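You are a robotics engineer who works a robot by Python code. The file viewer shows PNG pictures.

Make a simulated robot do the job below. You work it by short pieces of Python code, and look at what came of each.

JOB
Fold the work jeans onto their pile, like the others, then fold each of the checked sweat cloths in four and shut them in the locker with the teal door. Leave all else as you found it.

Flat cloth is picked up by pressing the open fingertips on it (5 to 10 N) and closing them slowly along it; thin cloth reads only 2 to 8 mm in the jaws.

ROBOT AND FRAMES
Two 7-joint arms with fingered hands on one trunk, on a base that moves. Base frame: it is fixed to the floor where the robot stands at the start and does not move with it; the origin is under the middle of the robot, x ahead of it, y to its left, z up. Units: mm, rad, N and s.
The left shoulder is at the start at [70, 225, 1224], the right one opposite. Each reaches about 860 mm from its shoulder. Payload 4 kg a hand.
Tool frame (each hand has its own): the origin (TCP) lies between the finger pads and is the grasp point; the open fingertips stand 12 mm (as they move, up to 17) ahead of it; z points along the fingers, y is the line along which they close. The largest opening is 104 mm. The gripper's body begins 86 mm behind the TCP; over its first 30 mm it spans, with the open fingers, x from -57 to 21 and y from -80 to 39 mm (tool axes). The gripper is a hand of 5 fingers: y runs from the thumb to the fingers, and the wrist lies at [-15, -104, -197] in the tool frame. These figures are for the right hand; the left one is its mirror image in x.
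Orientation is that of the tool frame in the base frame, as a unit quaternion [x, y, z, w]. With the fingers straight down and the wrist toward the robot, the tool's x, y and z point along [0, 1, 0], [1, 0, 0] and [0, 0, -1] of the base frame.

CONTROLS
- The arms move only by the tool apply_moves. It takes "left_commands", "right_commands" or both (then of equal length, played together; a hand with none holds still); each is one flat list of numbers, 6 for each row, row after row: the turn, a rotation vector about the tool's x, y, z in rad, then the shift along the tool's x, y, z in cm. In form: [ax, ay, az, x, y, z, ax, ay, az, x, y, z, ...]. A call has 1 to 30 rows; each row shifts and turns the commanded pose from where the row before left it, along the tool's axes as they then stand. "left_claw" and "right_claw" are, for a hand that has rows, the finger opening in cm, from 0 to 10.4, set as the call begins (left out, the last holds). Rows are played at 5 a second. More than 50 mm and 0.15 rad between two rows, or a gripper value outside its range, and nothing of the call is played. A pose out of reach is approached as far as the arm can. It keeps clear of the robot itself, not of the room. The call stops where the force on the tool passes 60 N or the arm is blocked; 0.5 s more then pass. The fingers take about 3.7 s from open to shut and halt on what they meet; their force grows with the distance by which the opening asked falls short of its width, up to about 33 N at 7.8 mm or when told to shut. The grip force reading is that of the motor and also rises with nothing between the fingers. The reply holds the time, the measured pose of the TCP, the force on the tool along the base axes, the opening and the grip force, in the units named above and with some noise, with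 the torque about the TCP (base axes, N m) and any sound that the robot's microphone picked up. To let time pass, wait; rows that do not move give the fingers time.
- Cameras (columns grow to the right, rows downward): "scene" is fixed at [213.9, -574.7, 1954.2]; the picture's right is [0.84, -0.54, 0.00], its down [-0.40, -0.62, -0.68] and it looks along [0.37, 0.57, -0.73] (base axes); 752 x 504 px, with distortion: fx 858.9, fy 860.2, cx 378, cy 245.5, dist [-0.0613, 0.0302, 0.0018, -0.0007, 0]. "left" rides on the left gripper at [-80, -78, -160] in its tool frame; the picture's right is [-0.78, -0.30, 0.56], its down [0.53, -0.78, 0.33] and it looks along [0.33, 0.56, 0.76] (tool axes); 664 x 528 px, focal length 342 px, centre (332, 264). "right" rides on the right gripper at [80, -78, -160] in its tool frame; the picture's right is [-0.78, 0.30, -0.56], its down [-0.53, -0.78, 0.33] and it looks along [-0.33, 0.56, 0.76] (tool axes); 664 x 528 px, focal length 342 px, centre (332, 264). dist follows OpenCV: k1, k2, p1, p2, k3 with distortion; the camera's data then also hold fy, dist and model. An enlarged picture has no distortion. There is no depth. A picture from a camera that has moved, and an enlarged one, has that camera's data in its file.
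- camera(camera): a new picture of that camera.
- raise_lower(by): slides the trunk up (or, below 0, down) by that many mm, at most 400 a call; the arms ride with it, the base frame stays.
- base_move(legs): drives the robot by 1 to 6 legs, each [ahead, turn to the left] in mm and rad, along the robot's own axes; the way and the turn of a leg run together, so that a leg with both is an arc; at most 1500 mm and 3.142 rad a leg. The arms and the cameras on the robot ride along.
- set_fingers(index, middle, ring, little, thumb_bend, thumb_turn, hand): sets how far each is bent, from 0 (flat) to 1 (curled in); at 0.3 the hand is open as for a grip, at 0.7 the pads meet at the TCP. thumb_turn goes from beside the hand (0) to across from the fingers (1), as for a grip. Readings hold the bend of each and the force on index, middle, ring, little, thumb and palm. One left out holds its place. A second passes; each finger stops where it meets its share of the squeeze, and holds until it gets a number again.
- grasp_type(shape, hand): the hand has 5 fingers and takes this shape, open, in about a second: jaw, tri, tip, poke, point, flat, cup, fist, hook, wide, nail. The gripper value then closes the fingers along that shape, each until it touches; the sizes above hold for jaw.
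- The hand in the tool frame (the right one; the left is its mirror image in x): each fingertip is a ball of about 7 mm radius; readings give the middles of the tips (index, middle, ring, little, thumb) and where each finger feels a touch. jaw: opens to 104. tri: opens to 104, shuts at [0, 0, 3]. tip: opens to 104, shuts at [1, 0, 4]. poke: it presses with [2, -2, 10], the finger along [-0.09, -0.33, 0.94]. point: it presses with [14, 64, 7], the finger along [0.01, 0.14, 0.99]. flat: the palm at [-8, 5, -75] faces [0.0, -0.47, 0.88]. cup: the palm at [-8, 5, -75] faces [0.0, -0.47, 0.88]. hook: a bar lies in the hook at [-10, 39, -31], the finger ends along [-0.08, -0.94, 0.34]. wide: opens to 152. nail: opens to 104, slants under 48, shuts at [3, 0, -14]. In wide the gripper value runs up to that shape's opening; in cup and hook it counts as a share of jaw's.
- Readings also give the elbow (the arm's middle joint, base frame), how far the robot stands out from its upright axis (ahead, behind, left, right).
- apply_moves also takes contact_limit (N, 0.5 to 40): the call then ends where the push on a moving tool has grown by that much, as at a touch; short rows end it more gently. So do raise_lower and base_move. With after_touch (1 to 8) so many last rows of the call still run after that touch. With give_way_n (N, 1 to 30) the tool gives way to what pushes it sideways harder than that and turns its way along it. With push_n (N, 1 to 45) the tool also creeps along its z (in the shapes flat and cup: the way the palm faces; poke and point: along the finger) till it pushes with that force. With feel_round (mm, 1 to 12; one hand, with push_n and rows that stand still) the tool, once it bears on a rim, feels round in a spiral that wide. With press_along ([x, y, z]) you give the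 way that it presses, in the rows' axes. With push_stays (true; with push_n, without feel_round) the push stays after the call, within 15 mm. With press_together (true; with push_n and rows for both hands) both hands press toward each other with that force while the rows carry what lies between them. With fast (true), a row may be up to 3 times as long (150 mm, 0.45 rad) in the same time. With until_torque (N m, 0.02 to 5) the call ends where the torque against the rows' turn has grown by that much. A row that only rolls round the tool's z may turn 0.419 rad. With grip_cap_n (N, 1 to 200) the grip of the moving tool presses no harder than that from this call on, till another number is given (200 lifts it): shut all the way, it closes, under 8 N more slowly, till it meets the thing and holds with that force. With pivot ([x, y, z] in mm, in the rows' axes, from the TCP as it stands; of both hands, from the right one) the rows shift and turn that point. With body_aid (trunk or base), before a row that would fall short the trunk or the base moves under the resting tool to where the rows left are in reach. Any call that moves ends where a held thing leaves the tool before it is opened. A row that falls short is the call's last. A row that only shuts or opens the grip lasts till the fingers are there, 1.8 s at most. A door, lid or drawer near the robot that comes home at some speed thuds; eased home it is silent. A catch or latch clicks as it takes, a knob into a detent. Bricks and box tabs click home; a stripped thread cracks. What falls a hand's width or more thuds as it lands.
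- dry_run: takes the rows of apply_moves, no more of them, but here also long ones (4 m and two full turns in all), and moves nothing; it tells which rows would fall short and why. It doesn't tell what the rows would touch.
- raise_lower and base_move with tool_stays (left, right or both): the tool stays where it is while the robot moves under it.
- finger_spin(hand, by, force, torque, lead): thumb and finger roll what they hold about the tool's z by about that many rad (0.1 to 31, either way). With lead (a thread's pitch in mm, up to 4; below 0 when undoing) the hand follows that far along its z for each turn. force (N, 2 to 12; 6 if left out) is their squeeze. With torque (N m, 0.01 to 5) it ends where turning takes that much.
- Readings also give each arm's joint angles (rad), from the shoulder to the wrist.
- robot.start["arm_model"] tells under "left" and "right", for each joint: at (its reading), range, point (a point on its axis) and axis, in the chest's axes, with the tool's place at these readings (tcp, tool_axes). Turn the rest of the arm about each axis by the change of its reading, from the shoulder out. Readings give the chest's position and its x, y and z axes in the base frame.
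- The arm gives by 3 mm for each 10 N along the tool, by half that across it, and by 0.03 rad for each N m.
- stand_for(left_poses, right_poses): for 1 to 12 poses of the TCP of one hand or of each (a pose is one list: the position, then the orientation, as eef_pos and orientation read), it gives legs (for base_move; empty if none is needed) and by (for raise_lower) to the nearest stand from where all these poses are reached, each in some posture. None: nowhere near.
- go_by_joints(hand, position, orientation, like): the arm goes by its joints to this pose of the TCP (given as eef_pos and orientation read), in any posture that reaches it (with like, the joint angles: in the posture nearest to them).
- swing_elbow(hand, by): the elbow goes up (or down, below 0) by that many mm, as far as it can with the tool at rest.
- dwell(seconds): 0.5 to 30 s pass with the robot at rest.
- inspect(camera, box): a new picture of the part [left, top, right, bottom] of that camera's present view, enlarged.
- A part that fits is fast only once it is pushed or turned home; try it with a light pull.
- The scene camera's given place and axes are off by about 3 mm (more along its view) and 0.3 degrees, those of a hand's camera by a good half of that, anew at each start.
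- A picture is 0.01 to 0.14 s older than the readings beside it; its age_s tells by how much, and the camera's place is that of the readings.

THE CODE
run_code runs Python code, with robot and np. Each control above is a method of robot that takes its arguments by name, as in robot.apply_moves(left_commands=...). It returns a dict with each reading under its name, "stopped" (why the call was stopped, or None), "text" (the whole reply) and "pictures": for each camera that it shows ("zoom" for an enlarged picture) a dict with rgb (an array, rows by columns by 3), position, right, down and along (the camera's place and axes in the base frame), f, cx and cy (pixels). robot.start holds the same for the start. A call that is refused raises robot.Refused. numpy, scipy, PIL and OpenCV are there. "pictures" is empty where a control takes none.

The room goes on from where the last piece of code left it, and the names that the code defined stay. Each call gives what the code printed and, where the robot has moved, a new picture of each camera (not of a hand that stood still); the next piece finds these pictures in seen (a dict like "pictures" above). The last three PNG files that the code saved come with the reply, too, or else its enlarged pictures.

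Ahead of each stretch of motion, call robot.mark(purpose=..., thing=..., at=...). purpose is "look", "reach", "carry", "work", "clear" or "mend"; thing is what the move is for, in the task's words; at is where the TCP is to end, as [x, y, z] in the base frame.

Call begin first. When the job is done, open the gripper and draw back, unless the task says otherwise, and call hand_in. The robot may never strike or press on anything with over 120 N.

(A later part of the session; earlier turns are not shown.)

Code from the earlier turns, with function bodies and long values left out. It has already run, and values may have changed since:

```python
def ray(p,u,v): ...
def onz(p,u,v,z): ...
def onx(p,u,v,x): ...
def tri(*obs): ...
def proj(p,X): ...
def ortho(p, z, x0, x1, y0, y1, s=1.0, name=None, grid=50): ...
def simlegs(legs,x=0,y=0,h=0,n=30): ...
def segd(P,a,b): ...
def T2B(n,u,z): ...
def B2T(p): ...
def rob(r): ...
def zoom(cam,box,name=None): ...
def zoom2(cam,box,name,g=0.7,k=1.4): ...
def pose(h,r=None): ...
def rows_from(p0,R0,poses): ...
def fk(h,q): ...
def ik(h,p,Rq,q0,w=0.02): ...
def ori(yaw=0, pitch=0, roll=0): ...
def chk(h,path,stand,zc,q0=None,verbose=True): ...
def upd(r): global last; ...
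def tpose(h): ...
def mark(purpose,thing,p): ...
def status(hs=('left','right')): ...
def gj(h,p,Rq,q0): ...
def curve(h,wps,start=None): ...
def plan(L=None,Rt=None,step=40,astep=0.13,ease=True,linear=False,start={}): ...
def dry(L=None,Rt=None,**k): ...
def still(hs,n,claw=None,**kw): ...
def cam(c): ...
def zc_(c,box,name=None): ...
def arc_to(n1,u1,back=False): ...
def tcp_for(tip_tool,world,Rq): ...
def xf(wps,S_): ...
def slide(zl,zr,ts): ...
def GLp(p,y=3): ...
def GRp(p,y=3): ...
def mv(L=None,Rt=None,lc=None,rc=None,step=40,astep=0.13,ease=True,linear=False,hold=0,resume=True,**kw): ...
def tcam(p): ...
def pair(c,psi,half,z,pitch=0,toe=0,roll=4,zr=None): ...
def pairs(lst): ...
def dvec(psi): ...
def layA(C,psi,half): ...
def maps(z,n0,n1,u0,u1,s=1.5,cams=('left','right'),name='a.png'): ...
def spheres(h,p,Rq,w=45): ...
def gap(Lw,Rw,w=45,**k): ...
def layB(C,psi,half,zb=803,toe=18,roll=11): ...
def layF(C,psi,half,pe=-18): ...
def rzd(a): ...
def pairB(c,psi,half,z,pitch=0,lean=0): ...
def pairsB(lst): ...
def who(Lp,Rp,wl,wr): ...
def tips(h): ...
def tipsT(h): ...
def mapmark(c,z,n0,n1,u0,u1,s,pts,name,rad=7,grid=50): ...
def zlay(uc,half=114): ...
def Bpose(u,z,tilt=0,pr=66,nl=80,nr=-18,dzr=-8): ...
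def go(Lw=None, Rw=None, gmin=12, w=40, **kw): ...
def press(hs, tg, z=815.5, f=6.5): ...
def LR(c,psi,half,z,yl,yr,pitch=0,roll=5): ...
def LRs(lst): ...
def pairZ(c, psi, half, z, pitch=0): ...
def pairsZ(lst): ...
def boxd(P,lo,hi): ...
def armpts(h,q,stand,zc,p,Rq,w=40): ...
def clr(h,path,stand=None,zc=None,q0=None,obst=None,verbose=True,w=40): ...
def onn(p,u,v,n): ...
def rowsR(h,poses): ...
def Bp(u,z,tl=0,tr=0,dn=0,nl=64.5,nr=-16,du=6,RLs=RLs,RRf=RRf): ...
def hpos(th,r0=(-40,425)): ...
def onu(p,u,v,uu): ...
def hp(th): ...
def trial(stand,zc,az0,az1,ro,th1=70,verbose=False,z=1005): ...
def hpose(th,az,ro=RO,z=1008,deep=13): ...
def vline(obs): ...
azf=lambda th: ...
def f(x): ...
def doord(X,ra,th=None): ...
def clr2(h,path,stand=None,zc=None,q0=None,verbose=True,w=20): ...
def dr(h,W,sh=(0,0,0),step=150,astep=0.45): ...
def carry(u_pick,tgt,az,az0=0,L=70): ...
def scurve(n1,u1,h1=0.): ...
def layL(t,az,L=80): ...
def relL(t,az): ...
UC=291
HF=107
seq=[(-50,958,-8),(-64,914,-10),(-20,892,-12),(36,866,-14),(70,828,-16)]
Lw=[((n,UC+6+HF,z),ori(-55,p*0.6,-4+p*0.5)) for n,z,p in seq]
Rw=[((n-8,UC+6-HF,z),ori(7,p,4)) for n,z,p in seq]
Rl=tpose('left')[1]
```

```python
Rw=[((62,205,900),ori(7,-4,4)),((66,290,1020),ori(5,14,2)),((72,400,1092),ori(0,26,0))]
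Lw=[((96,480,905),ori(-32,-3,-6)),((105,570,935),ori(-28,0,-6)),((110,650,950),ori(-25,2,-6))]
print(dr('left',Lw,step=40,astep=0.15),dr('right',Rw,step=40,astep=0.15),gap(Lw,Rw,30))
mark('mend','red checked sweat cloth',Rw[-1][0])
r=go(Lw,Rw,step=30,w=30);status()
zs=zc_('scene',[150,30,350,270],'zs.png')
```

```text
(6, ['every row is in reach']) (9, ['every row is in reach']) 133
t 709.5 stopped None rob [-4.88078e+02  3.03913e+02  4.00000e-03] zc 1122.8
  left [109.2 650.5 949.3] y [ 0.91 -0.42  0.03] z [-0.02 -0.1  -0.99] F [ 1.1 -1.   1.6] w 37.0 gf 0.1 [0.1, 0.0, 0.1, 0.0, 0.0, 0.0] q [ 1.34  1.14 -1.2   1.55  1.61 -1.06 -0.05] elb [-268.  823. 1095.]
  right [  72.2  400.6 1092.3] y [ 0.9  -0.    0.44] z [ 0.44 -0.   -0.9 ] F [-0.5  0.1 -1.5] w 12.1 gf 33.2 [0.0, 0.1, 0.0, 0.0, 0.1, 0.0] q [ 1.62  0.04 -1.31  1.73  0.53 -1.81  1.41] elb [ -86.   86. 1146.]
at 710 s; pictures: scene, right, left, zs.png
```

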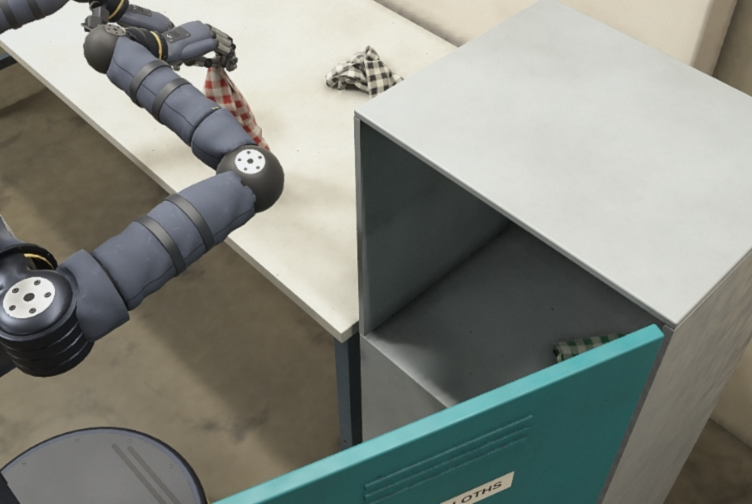

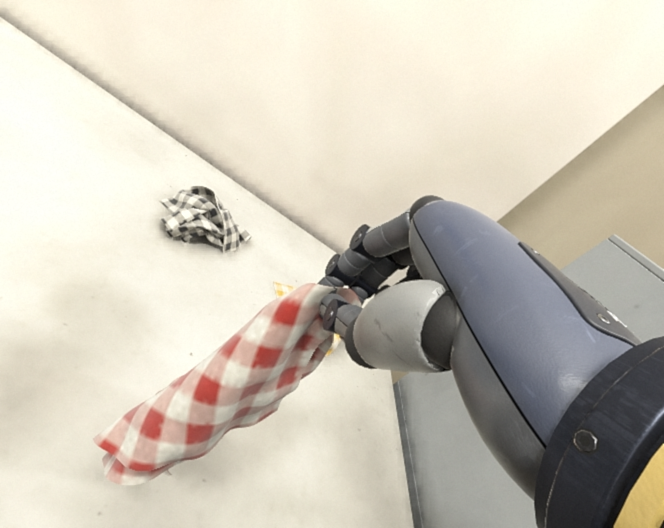

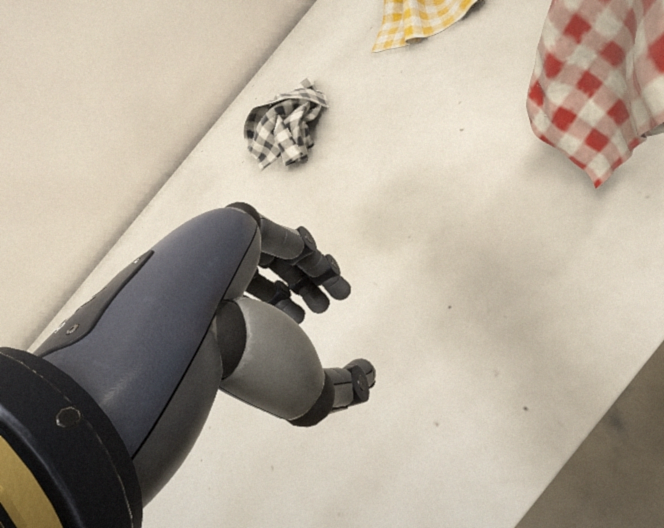

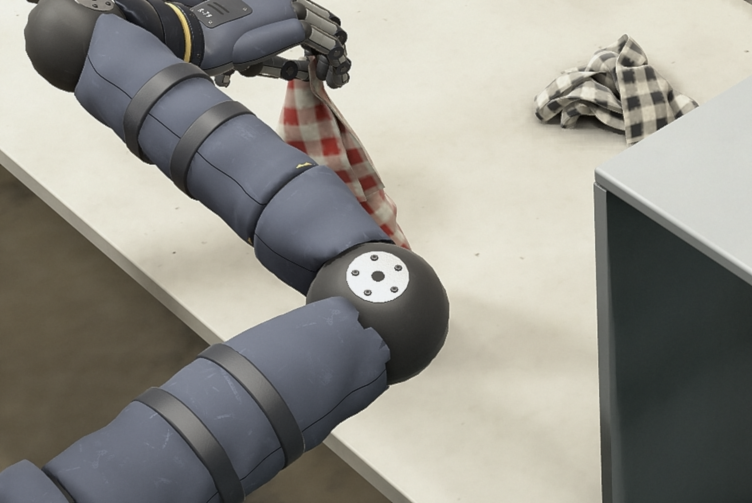

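```python
zl=zc_('left',[470,0,664,220],'zl.png')
zr=zc_('right',[70,260,370,510],'zr.png')
pl=cam('left');pr=cam('right')
print(onz(pl,597,187,803).round(),onz(pl,597,187,815).round(),onz(pr,105,475,803).round(),onz(pr,94,438,830).round())
```

```text
[ 88. 429. 803.] [ 85. 437. 815.] [ 84. 433. 803.] [ 98. 460. 830.]
at 713 s; pictures: zl.png, zr.png
```

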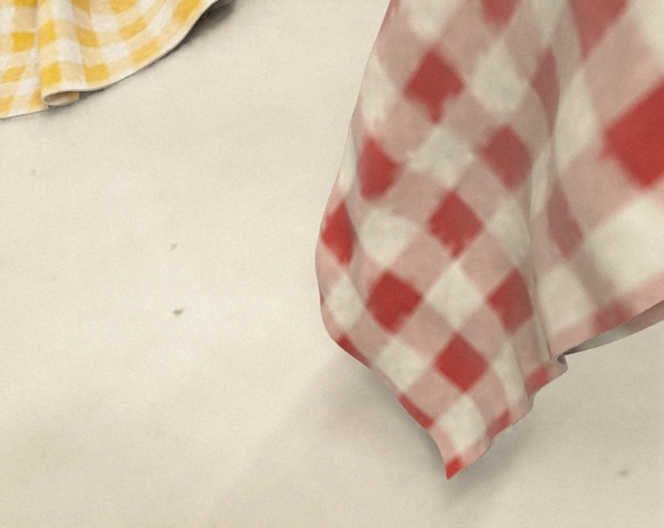

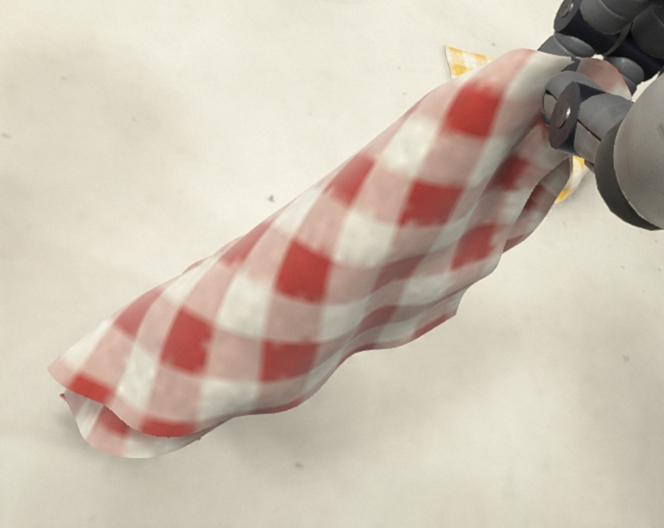

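```python
Rw=[((78,362,1082),ori(1,24,0)),((92,295,1020),ori(3,16,1)),((105,225,935),ori(6,4,3)),((112,176,872),ori(7,-4,4))]
Lw=[((108,640,948),ori(-25,2,-6)),((105,610,940),ori(-28,1,-6)),((100,560,925),ori(-32,0,-5)),((95,500,905),ori(-38,0,-5))]
q,o=clr2('right',Rw)
r=go(Lw,Rw,step=24,w=30);status()
maps(808,-40,220,140,540,s=2.3,cams=('scene','left'),name='m.png')
```

```text
[  78  362 1082] 0.0 0.0 [ 1.59  0.17 -1.29  1.81  0.57 -1.77  1.37] elb [ -89.   45. 1136.] wall 66 floor 299 door 337 table 260
[  92  295 1020] 0.0 0.0 [ 1.47  0.39 -1.27  1.89  0.65 -1.62  1.28] elb [-106.  -27. 1097.] wall 66 floor 263 door 323 table 200
[105 225 935] 0.0 0.0 [ 1.33  0.59 -1.26  1.83  0.81 -1.4   1.09] elb [-139.  -88. 1060.] wall 61 floor 240 door 259 table 119
[112 176 872] 0.0 0.0 [ 1.24  0.67 -1.27  1.71  0.92 -1.28  0.93] elb [-159. -111. 1041.] wall 37 floor 164 door 231 table 56
t 716.8 stopped None rob [-4.87980e+02  3.03894e+02  4.00000e-03] zc 1124.1
  left [ 95.6 499.3 905.6] y [ 0.79 -0.61  0.  ] z [-0.06 -0.07 -1.  ] F [-0.8  0.9  0.4] w 37.0 gf 0.0 [0.1, 0.1, 0.1, 0.0, 0.0, 0.1] q [ 1.3   0.92 -1.27  1.69  1.45 -1.02  0.09] elb [-210.  781. 1072.]
  right [112.9 175.7 871.6] y [ 0.99  0.12 -0.07] z [-0.08  0.06 -1.  ] F [-0.4  1.5 -0.6] w 12.1 gf 32.9 [0.1, 0.0, 0.0, 0.0, 0.0, 0.1] q [ 1.22  0.68 -1.25  1.72  0.91 -1.28  0.92] elb [-160. -110. 1039.]
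at 717 s; pictures: scene, right, left, m.png
```

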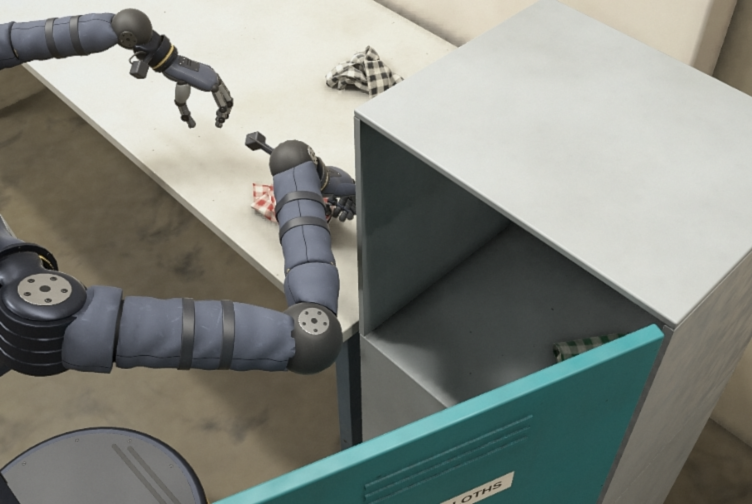

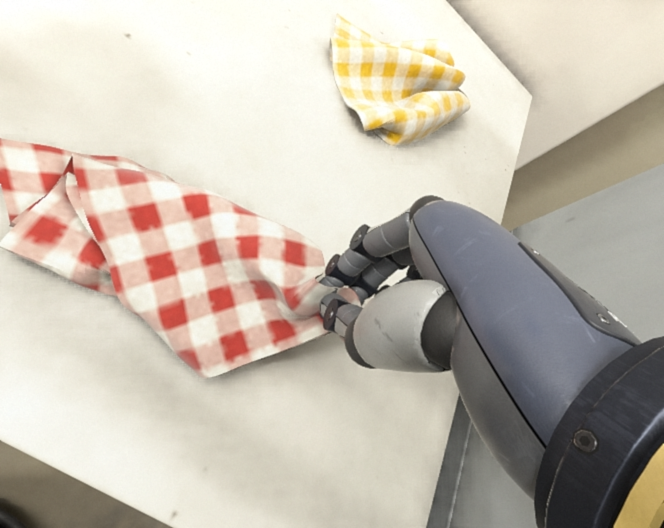

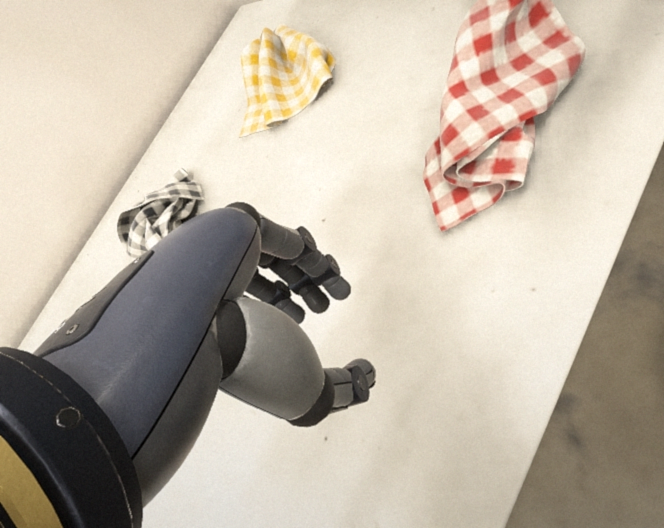

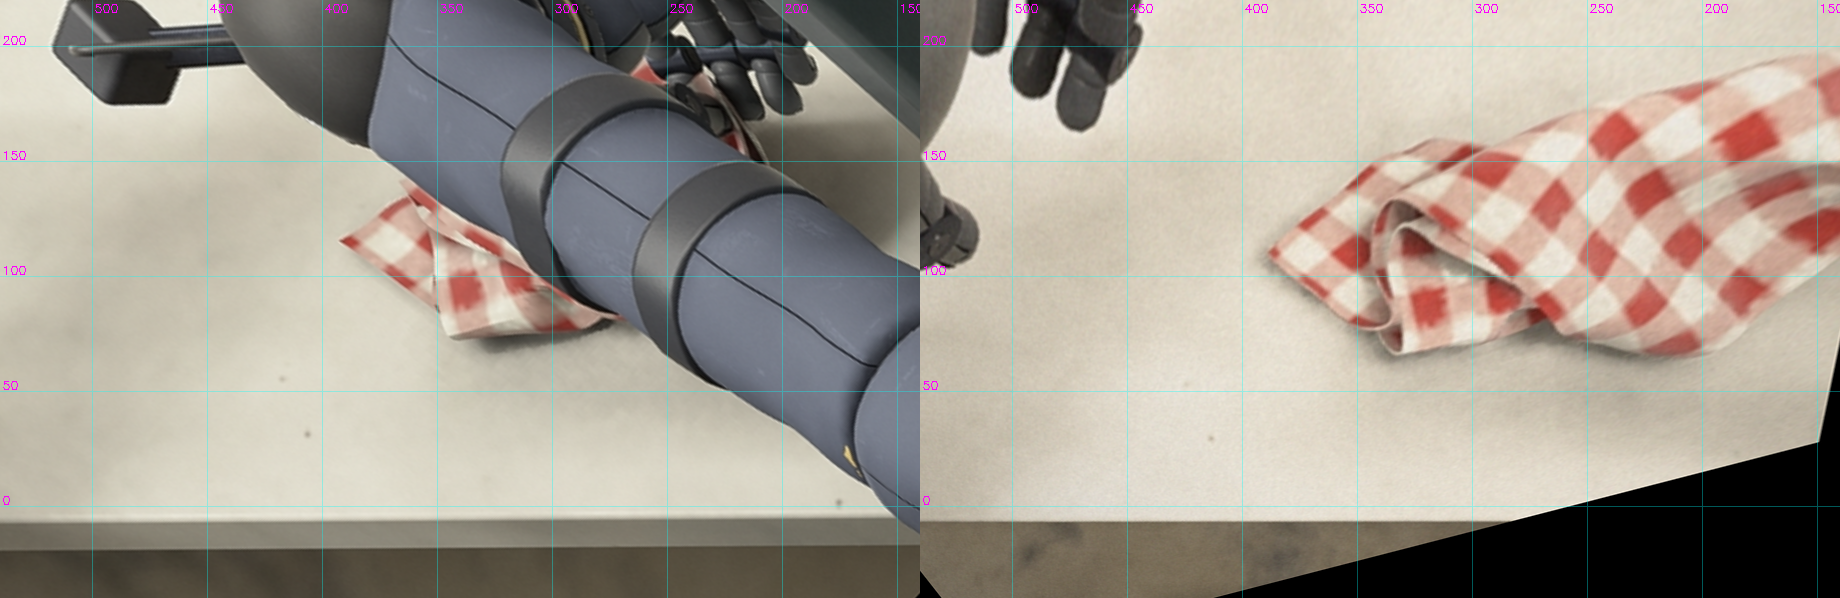

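```python
zl=zc_('left',[410,100,560,245],'zl.png')
zr=zc_('right',[0,110,220,390],'zr.png')
zs=zc_('scene',[240,170,300,230],'zs.png')
```

```text
at 717 s; pictures: zl.png, zr.png, zs.png
```

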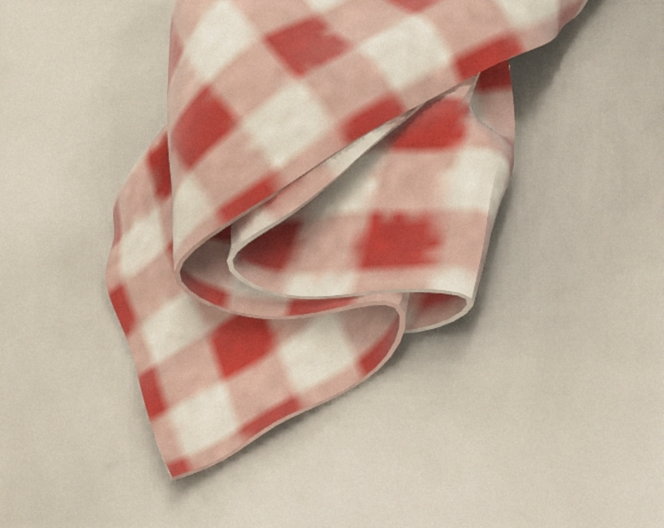

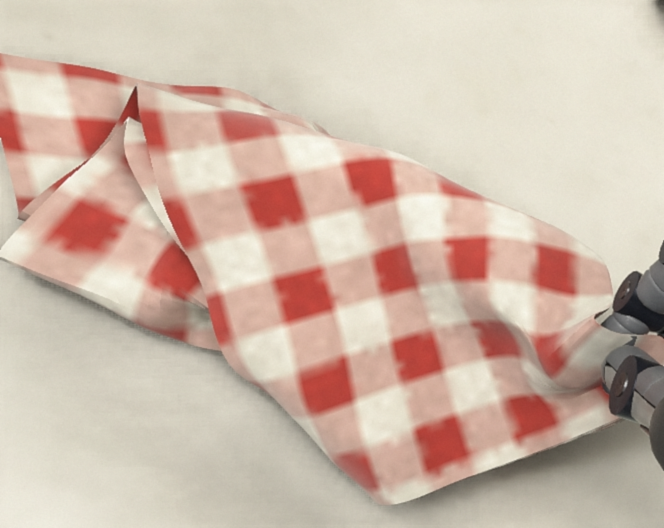

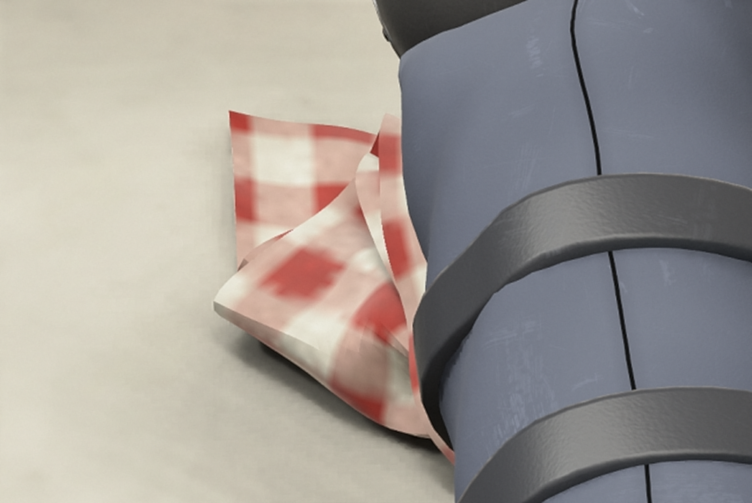

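```python
print('N',tri((zl,173,478),(zs,230,110)))
print('loopA',tri((zl,177,270),(zr,136,87),(zs,386,114)))
print('loopB',tri((zl,405,312),(zr,20,218)))
print('loopC',tri((zl,472,300),(zr,0,260),(zs,214,305)))
print('edge',onz(zl,108,280,806).round(),onz(zl,118,205,808).round(),onz(zl,360,385,806).round())
```

```text
N (array([111.7, 389.4, 809.9]), [2.5, 2.5])
loopA (array([125.8, 346.4, 827.9]), [2.5, 0.5, 2.7])
loopB (array([ 77. , 340.7, 814.5]), [1.1, 1.1])
loopC (array([ 66. , 335.2, 816.1]), [2.3, 0.7, 2.3])
edge [151. 340. 806.] [158. 319. 808.] [ 81. 355. 806.]
at 717 s; pictures: none, as the robot has not moved
```

```python
RLn=ori(-14,0,-4);PN=np.array([112,364.])
print(gap([((*PN,815),RLn)],[tpose('right')],22))
mark('mend','red checked sweat cloth',(*PN,815))
r=go([((108,400,868),ori(-22,0,-4)),((*PN,836),RLn)],None,lc=23,step=26,w=23)
r=press(['left'],{'left':(PN,RLn)},z=814,f=6.5)
r=still(['left'],7,claw=0,push_n=6.5);status(['left'])
Lw=[((113,370,860),RLn),((125,395,970),ori(-16,6,-4)),((140,410,1075),ori(-18,14,-4))]
Rw=[((113,176,880),ori(7,-4,4)),((114,178,920),ori(8,0,4)),((115,180,962),ori(9,4,4))]
q,o=clr2('right',Rw)
r=go(Lw,Rw,step=28,w=10);status()
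zs=zc_('scene',[170,20,370,260],'zs.png')
```

```text
59
t 723.6 stopped None rob [-4.87980e+02  3.03894e+02  4.00000e-03] zc 1123.6
  left [111.7 362.9 812.4] y [ 0.97 -0.24  0.  ] z [-0.01 -0.07 -1.  ] F [ 1.5 -2.   6.5] w 0.0 gf 32.5 [0.1, 0.0, 0.1, 0.0, 0.0, 0.0] q [ 1.2   0.53 -1.42  1.65  0.76 -1.1   0.99] elb [-144.  682. 1018.]
[113 176 880] 0.0 0.0 [ 1.24  0.67 -1.25  1.71  0.93 -1.3   0.92] elb [-158. -110. 1042.] wall 37 floor 168 door 232 table 64
[114 178 920] 0.0 0.0 [ 1.29  0.69 -1.22  1.77  0.92 -1.32  0.92] elb [-159. -115. 1056.] wall 41 floor 193 door 226 table 105
[115 180 962] 0.0 0.0 [ 1.34  0.71 -1.18  1.82  0.93 -1.34  0.92] elb [-159. -120. 1070.] wall 45 floor 225 door 222 table 146
t 726.6 stopped None rob [-4.88078e+02  3.03913e+02  4.00000e-03] zc 1123.4
  left [ 141.9  411.5 1071.8] y [ 0.93 -0.3   0.23] z [ 0.19 -0.14 -0.97] F [ 1.3 -2.2 -0.6] w 0.0 gf 3.1 [0.0, 0.0, 0.1, 0.0, 0.0, 0.1] q [ 1.55  0.68 -1.18  1.73  1.09 -1.23  0.74] elb [-151.  724. 1124.]
  right [115.6 180.3 961.7] y [0.99 0.15 0.06] z [ 0.05  0.08 -1.  ] F [-0.2  1.  -1.3] w 12.0 gf 33.2 [0.0, 0.0, 0.1, 0.0, 0.1, 0.1] q [ 1.33  0.7  -1.17  1.82  0.93 -1.35  0.92] elb [-157. -118. 1069.]
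at 727 s; pictures: scene, right, left, zs.png
```

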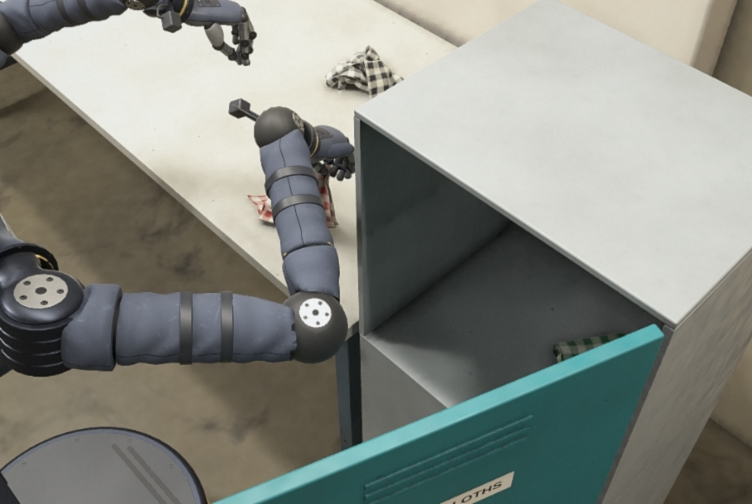

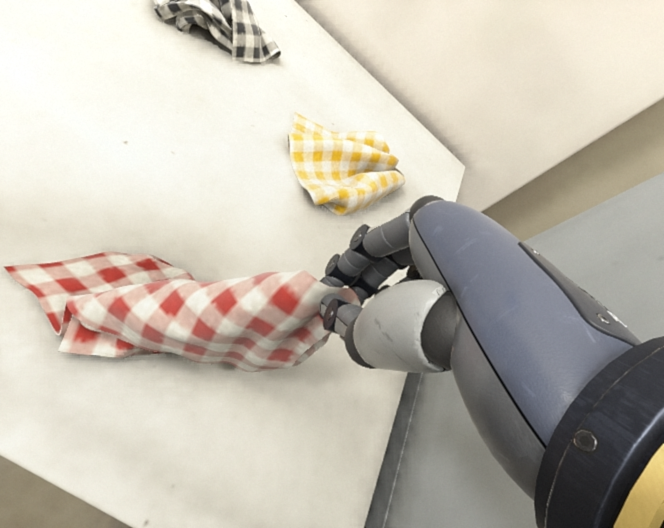

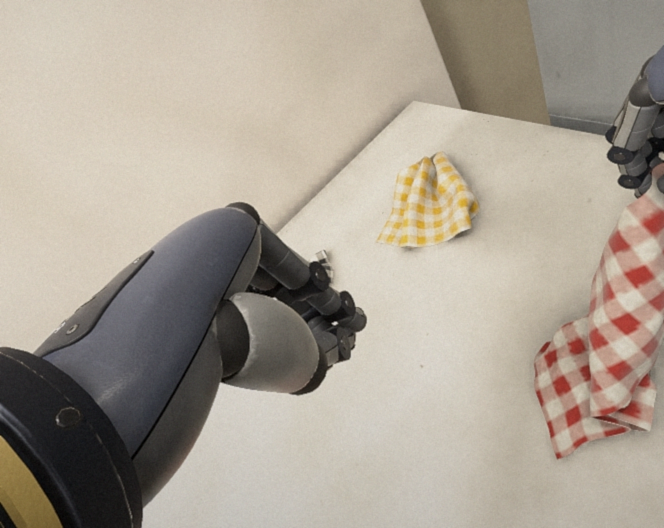

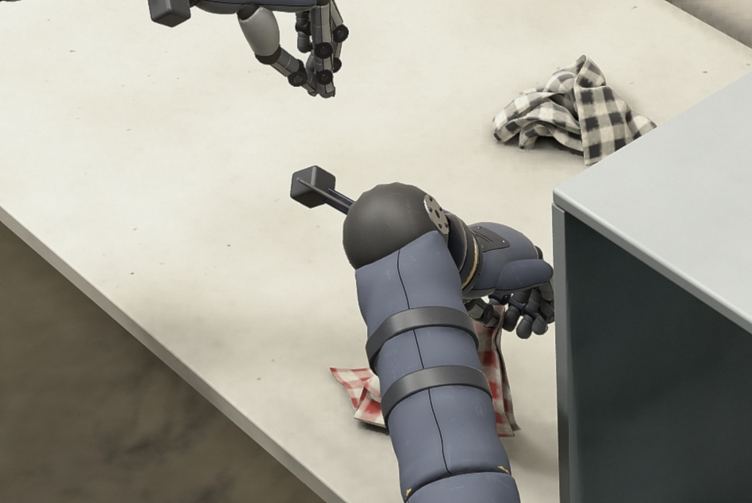

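```python
maps(805,30,220,200,420,s=4,cams=('left','right'),name='m.png')
```

```text
at 727 s; pictures: m.png
```

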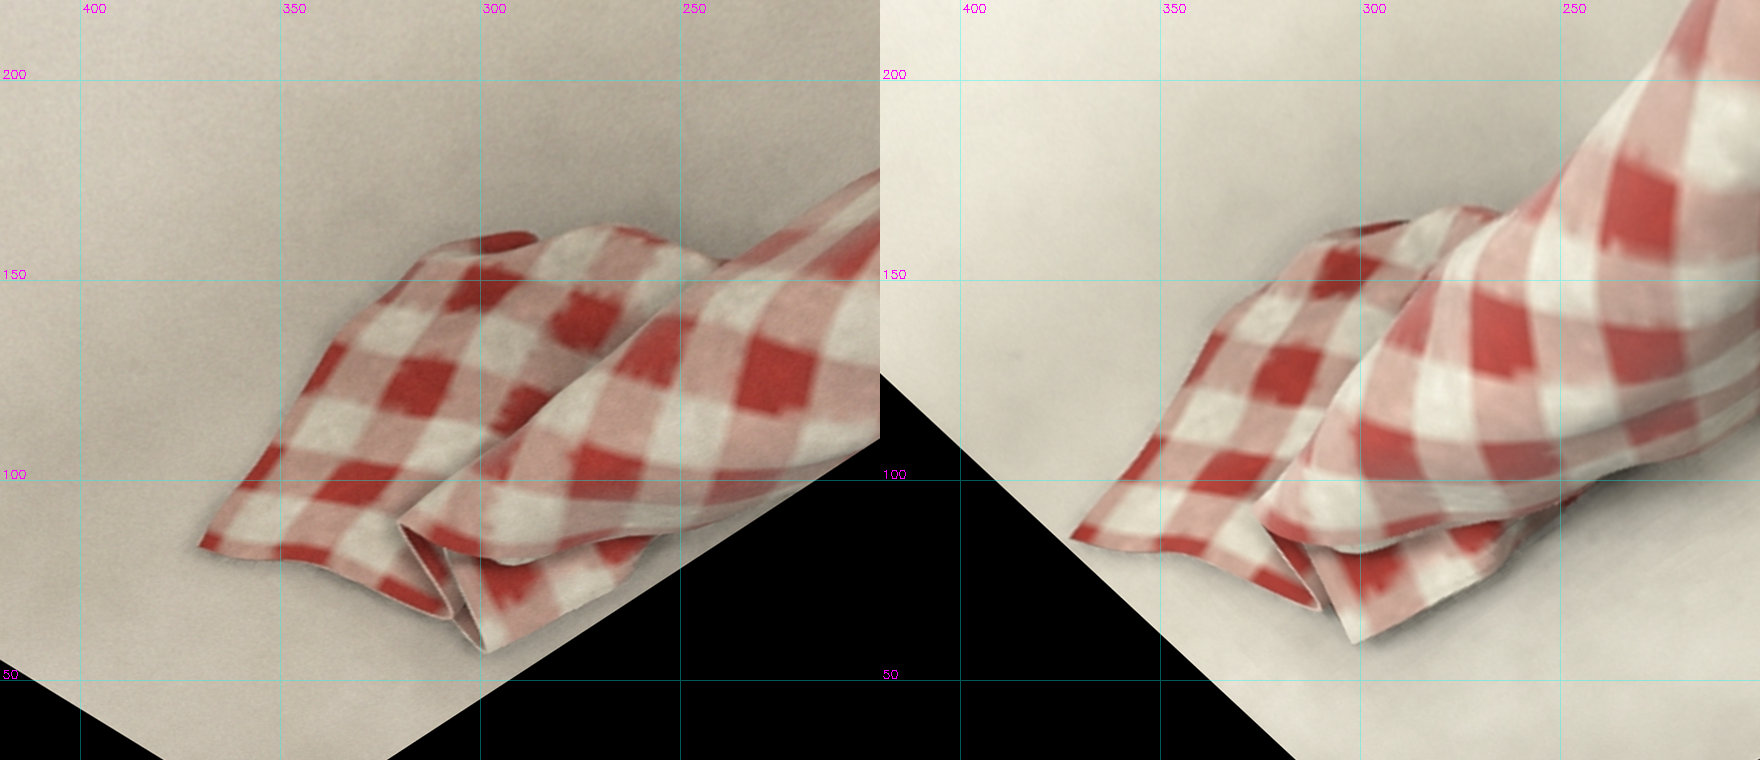

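```python
RLn=ori(-38,0,-4);PN=np.array([109,332.])
print(gap([((*PN,815),RLn)],[tpose('right')],42))
mark('mend','red checked sweat cloth',(*PN,815))
r=go([((118,365,930),ori(-32,3,-4)),((*PN,838),RLn)],None,lc=42,step=36,w=42)
r=press(['left'],{'left':(PN,RLn)},z=814,f=6.5)
r=still(['left'],9,claw=0,push_n=6.5);status(['left'])
r=go([((110,340,870),RLn)],None,step=20,w=10);status(['left'])
```

```text
80
t 734.4 stopped None rob [-4.87980e+02  3.03894e+02  4.00000e-03] zc 1123.9
  left [108.9 330.8 812.4] y [ 0.79 -0.61  0.01] z [-0.04 -0.06 -1.  ] F [ 2.2 -1.4  5.9] w 0.0 gf 33.3 [0.1, 0.0, 0.0, 0.0, 0.2, 0.1] q [ 1.19  0.49 -1.38  1.53  1.05 -0.93  0.44] elb [-139.  670. 1016.]
t 735.7 stopped None rob [-4.88078e+02  3.03913e+02  4.00000e-03] zc 1123.9
  left [110.2 340.3 866.9] y [ 0.79 -0.62 -0.01] z [-0.05 -0.05 -1.  ] F [3.1 0.  0.8] w 0.0 gf 32.7 [0.1, 0.1, 0.0, 0.0, 0.0, 0.0] q [ 1.27  0.52 -1.33  1.58  1.14 -1.04  0.4 ] elb [-135.  678. 1041.]
at 736 s; pictures: scene, left
```

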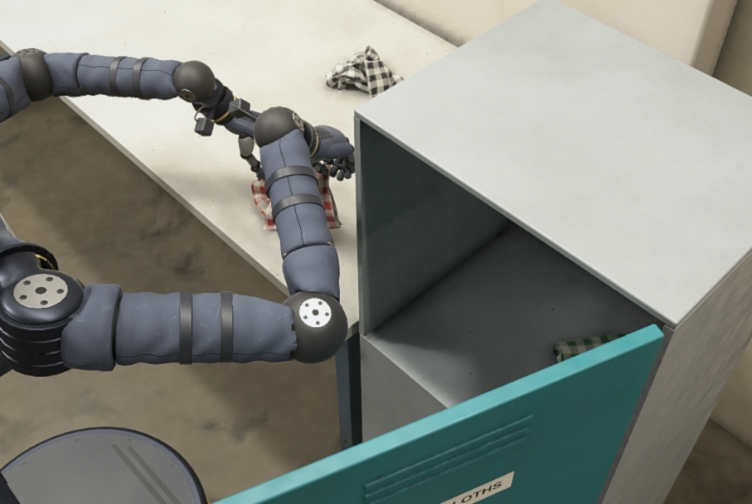

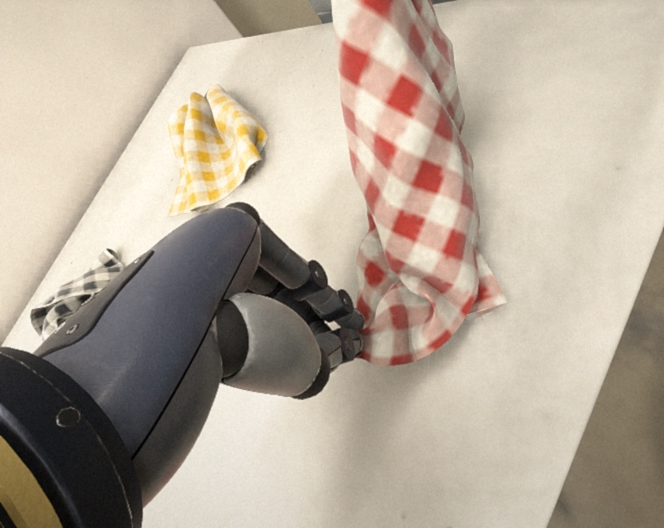

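```python
Lw=[((118,375,950),ori(-32,4,-4)),((135,392,1062),ori(-22,14,-4))]
Rw=[((115,180,970),ori(9,4,4)),((115,180,985),ori(9,6,4))]
r=go(Lw,Rw,step=26,w=10);status()
zs=zc_('scene',[170,20,370,260],'zs.png')
```

```text
t 742.3 stopped None rob [-4.87980e+02  3.03894e+02  4.00000e-03] zc 1126.6
  left [ 135.1  392.2 1061.6] y [ 0.9  -0.36  0.24] z [ 0.2  -0.16 -0.97] F [ 2.8 -0.8 -1.2] w 0.0 gf 33.8 [0.0, 0.1, 0.0, 0.0, 0.0, 0.0] q [ 1.5   0.66 -1.16  1.75  1.07 -1.19  0.71] elb [-147.  719. 1115.]
  right [114.8 180.  984.1] y [0.98 0.16 0.1 ] z [ 0.09  0.09 -0.99] F [-0.1  1.4 -0.5] w 12.0 gf 32.9 [0.1, 0.1, 0.0, 0.0, 0.0, 0.0] q [ 1.35  0.72 -1.15  1.85  0.93 -1.35  0.92] elb [-159. -122. 1077.]
at 743 s; pictures: scene, right, left, zs.png
```

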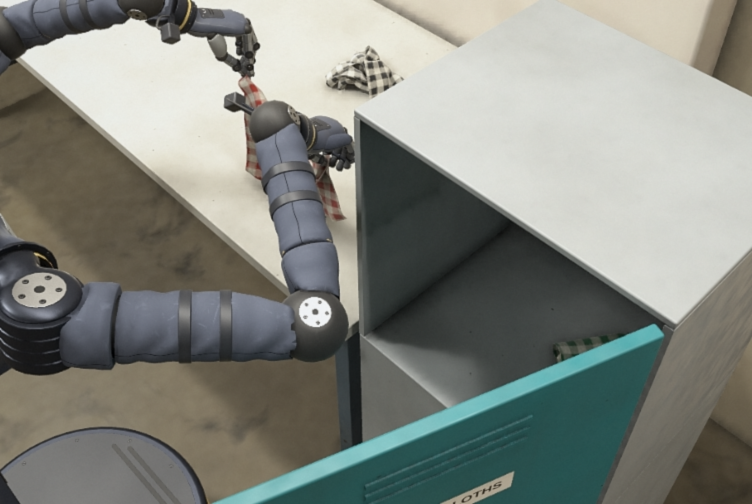

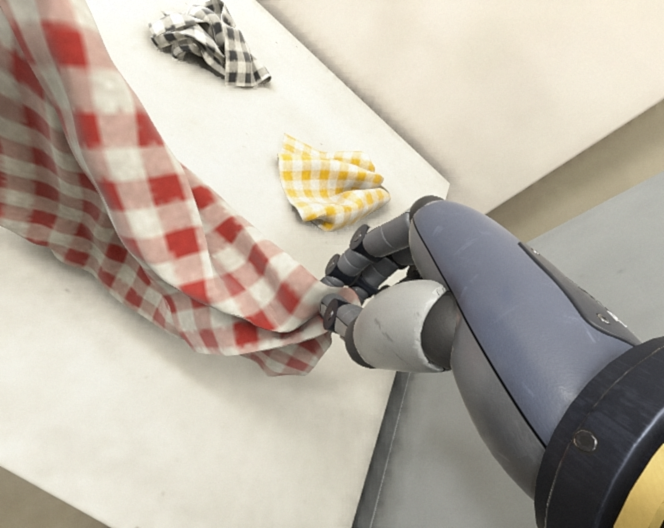

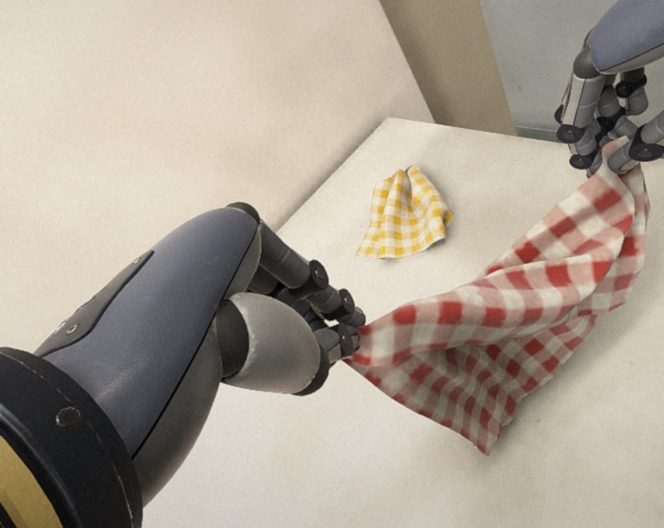

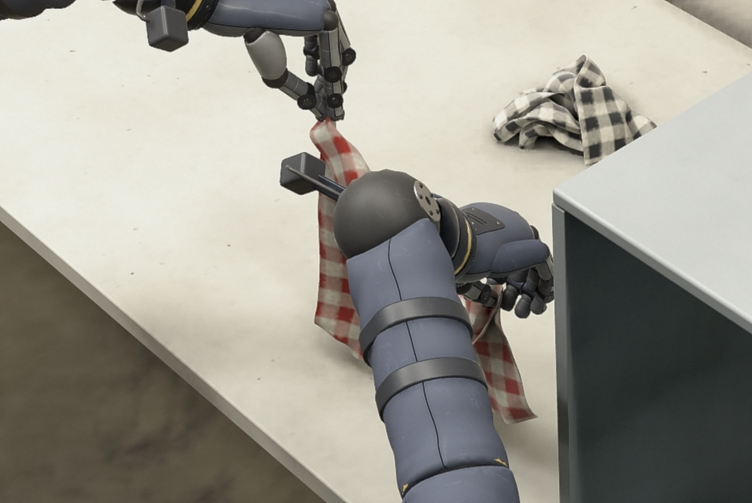

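```python
Lw=[((178,430,1060),ori(-20,14,-4)),((192,448,1036),ori(-19,14,-4)),((160,450,995),ori(-18,12,-4)),((85,450,905),ori(-16,10,-4)),((14,448,828),ori(-14,8,-4))]
Rw=[((160,218,984),ori(9,7,4)),((180,234,962),ori(9,7,4)),((165,236,935),ori(8,6,4)),((125,236,878),ori(8,3,4)),((84,236,830),ori(7,0,4))]
print([round(np.linalg.norm(np.array(a[0])-b[0])) for a,b in zip(Lw,Rw)])
q,o=clr2('right',Rw)
r=go(Lw,Rw,step=22,w=10);status()
maps(805,-40,280,180,520,s=2.6,cams=('left','right'),name='m.png')
zs=zc_('scene',[170,100,370,260],'zs.png')
```

```text
[226, 227, 222, 219, 223]
[160 218 984] 0.0 0.0 [ 1.38  0.55 -1.18  1.64  0.88 -1.31  0.89] elb [-130.  -77. 1079.] wall 38 floor 257 door 273 table 167
[180 234 962] 0.0 0.0 [ 1.36  0.48 -1.21  1.54  0.84 -1.25  0.88] elb [-121.  -57. 1071.] wall 35 floor 245 door 294 table 145
[165 236 935] 0.0 0.0 [ 1.31  0.5  -1.23  1.59  0.8  -1.26  0.94] elb [-126.  -61. 1057.] wall 41 floor 234 door 289 table 118
[125 236 878] 0.0 0.0 [ 1.21  0.54 -1.27  1.71  0.74 -1.26  1.03] elb [-141.  -74. 1030.] wall 57 floor 212 door 271 table 62
[ 84 236 830] 0.0 0.0 [ 1.12  0.57 -1.32  1.8   0.67 -1.28  1.13] elb [-155.  -82. 1007.] wall 74 floor 194 door 259 table 15
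t 748.2 stopped None rob [-4.87980e+02  3.03894e+02  4.00000e-03] zc 1124.8
  left [ 13.2 448.4 828.5] y [ 0.96 -0.24  0.14] z [ 0.12 -0.1  -0.99] F [ 3.7 -2.8  2.7] w 0.0 gf 33.0 [0.1, 0.0, 0.0, 0.0, 0.0, 0.0] q [ 1.    0.94 -1.32  2.18  0.52 -1.1   1.12] elb [-240.  787. 1016.]
  right [ 85.3 235.3 830.2] y [0.99 0.12 0.01] z [ 0.    0.07 -1.  ] F [0.  1.6 0.6] w 12.1 gf 33.0 [0.0, 0.0, 0.0, 0.0, 0.0, 0.0] q [ 1.11  0.58 -1.3   1.81  0.65 -1.3   1.13] elb [-156.  -83. 1003.]
at 749 s; pictures: scene, right, left, m.png, zs.png
```

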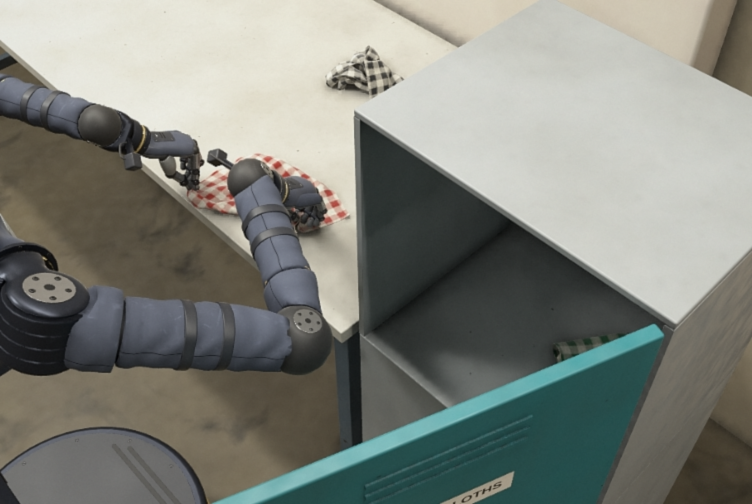

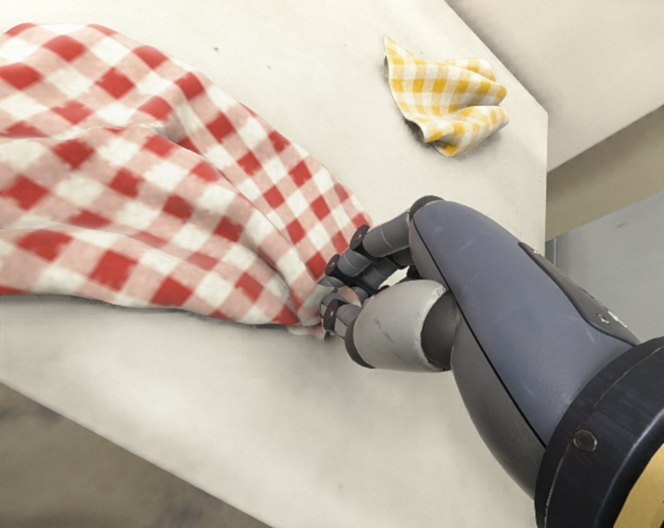

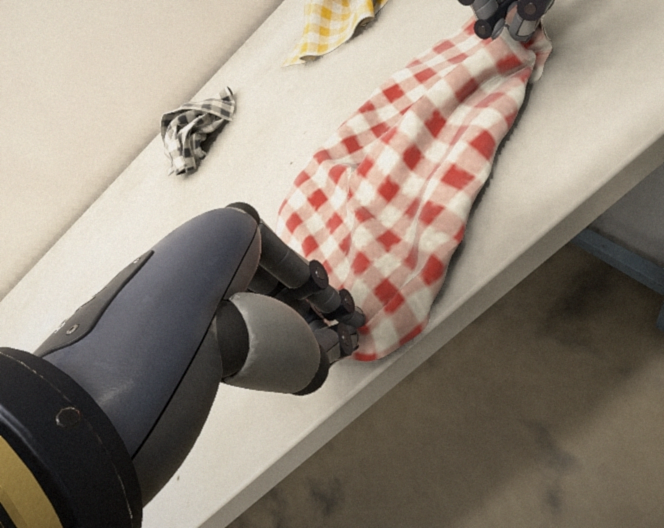

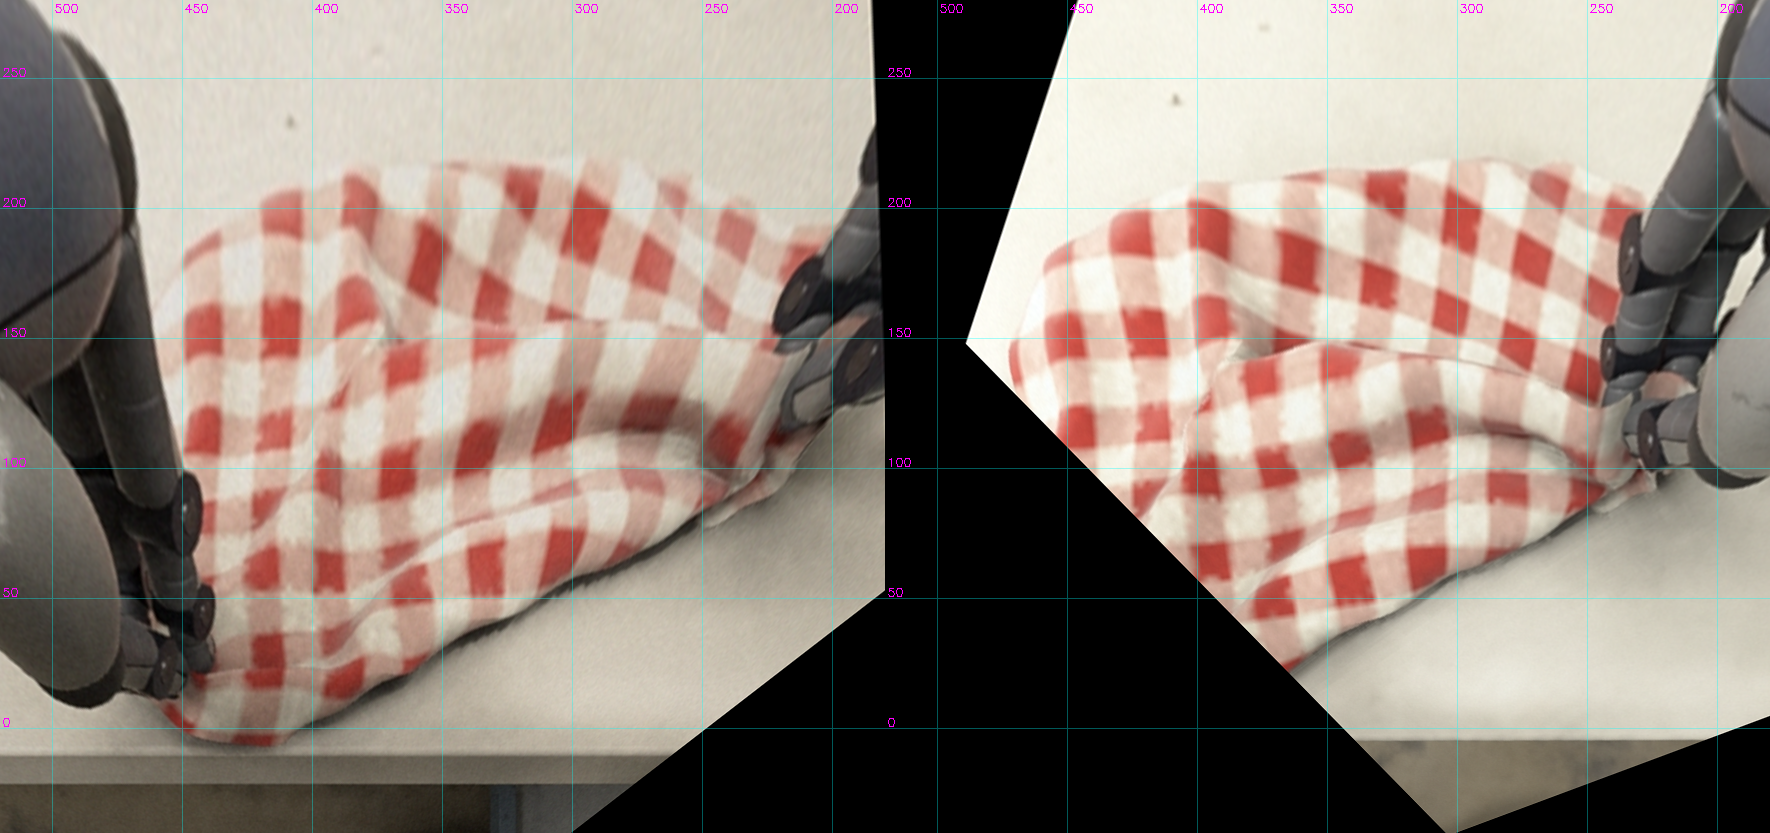

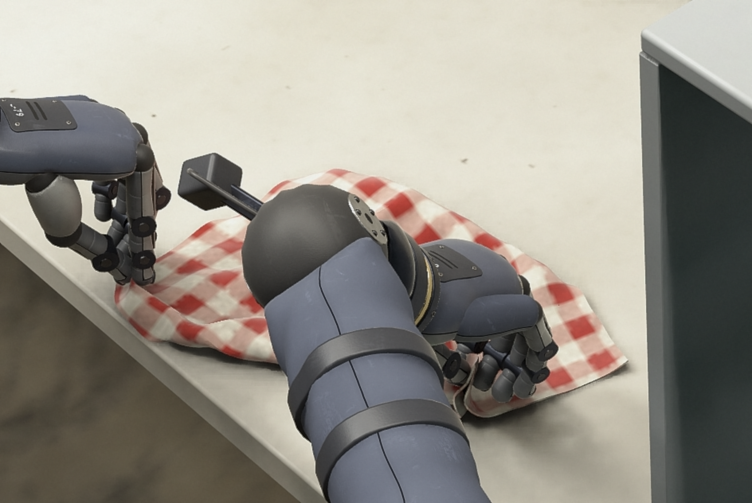

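```python
Rl=tpose('left')[1]
r=mv([((12,448,826),Rl)],None,step=4,lc=42,hold=3)
r=go([((16,449,850),Rl),((70,452,880),ori(-10,0,-4)),((104,452,872),ori(-8,0,-4))],None,step=22);status(['left'])
maps(807,-40,240,330,520,s=4,cams=('left','right'),name='m.png')
zs=zc_('scene',[180,135,280,215],'zs.png')
```

```text
t 751.6 stopped None rob [-4.88078e+02  3.03913e+02  4.00000e-03] zc 1124.5
  left [104.4 452.1 871.3] y [ 0.99 -0.14 -0.  ] z [-0.01 -0.07 -1.  ] F [ 1.1 -2.1  0.5] w 42.9 gf 0.1 [0.0, 0.0, 0.0, 0.0, 0.0, 0.0] q [ 1.21  0.75 -1.27  1.8   0.87 -1.21  0.94] elb [-180.  743. 1040.]
at 752 s; pictures: scene, left, m.png, zs.png
```

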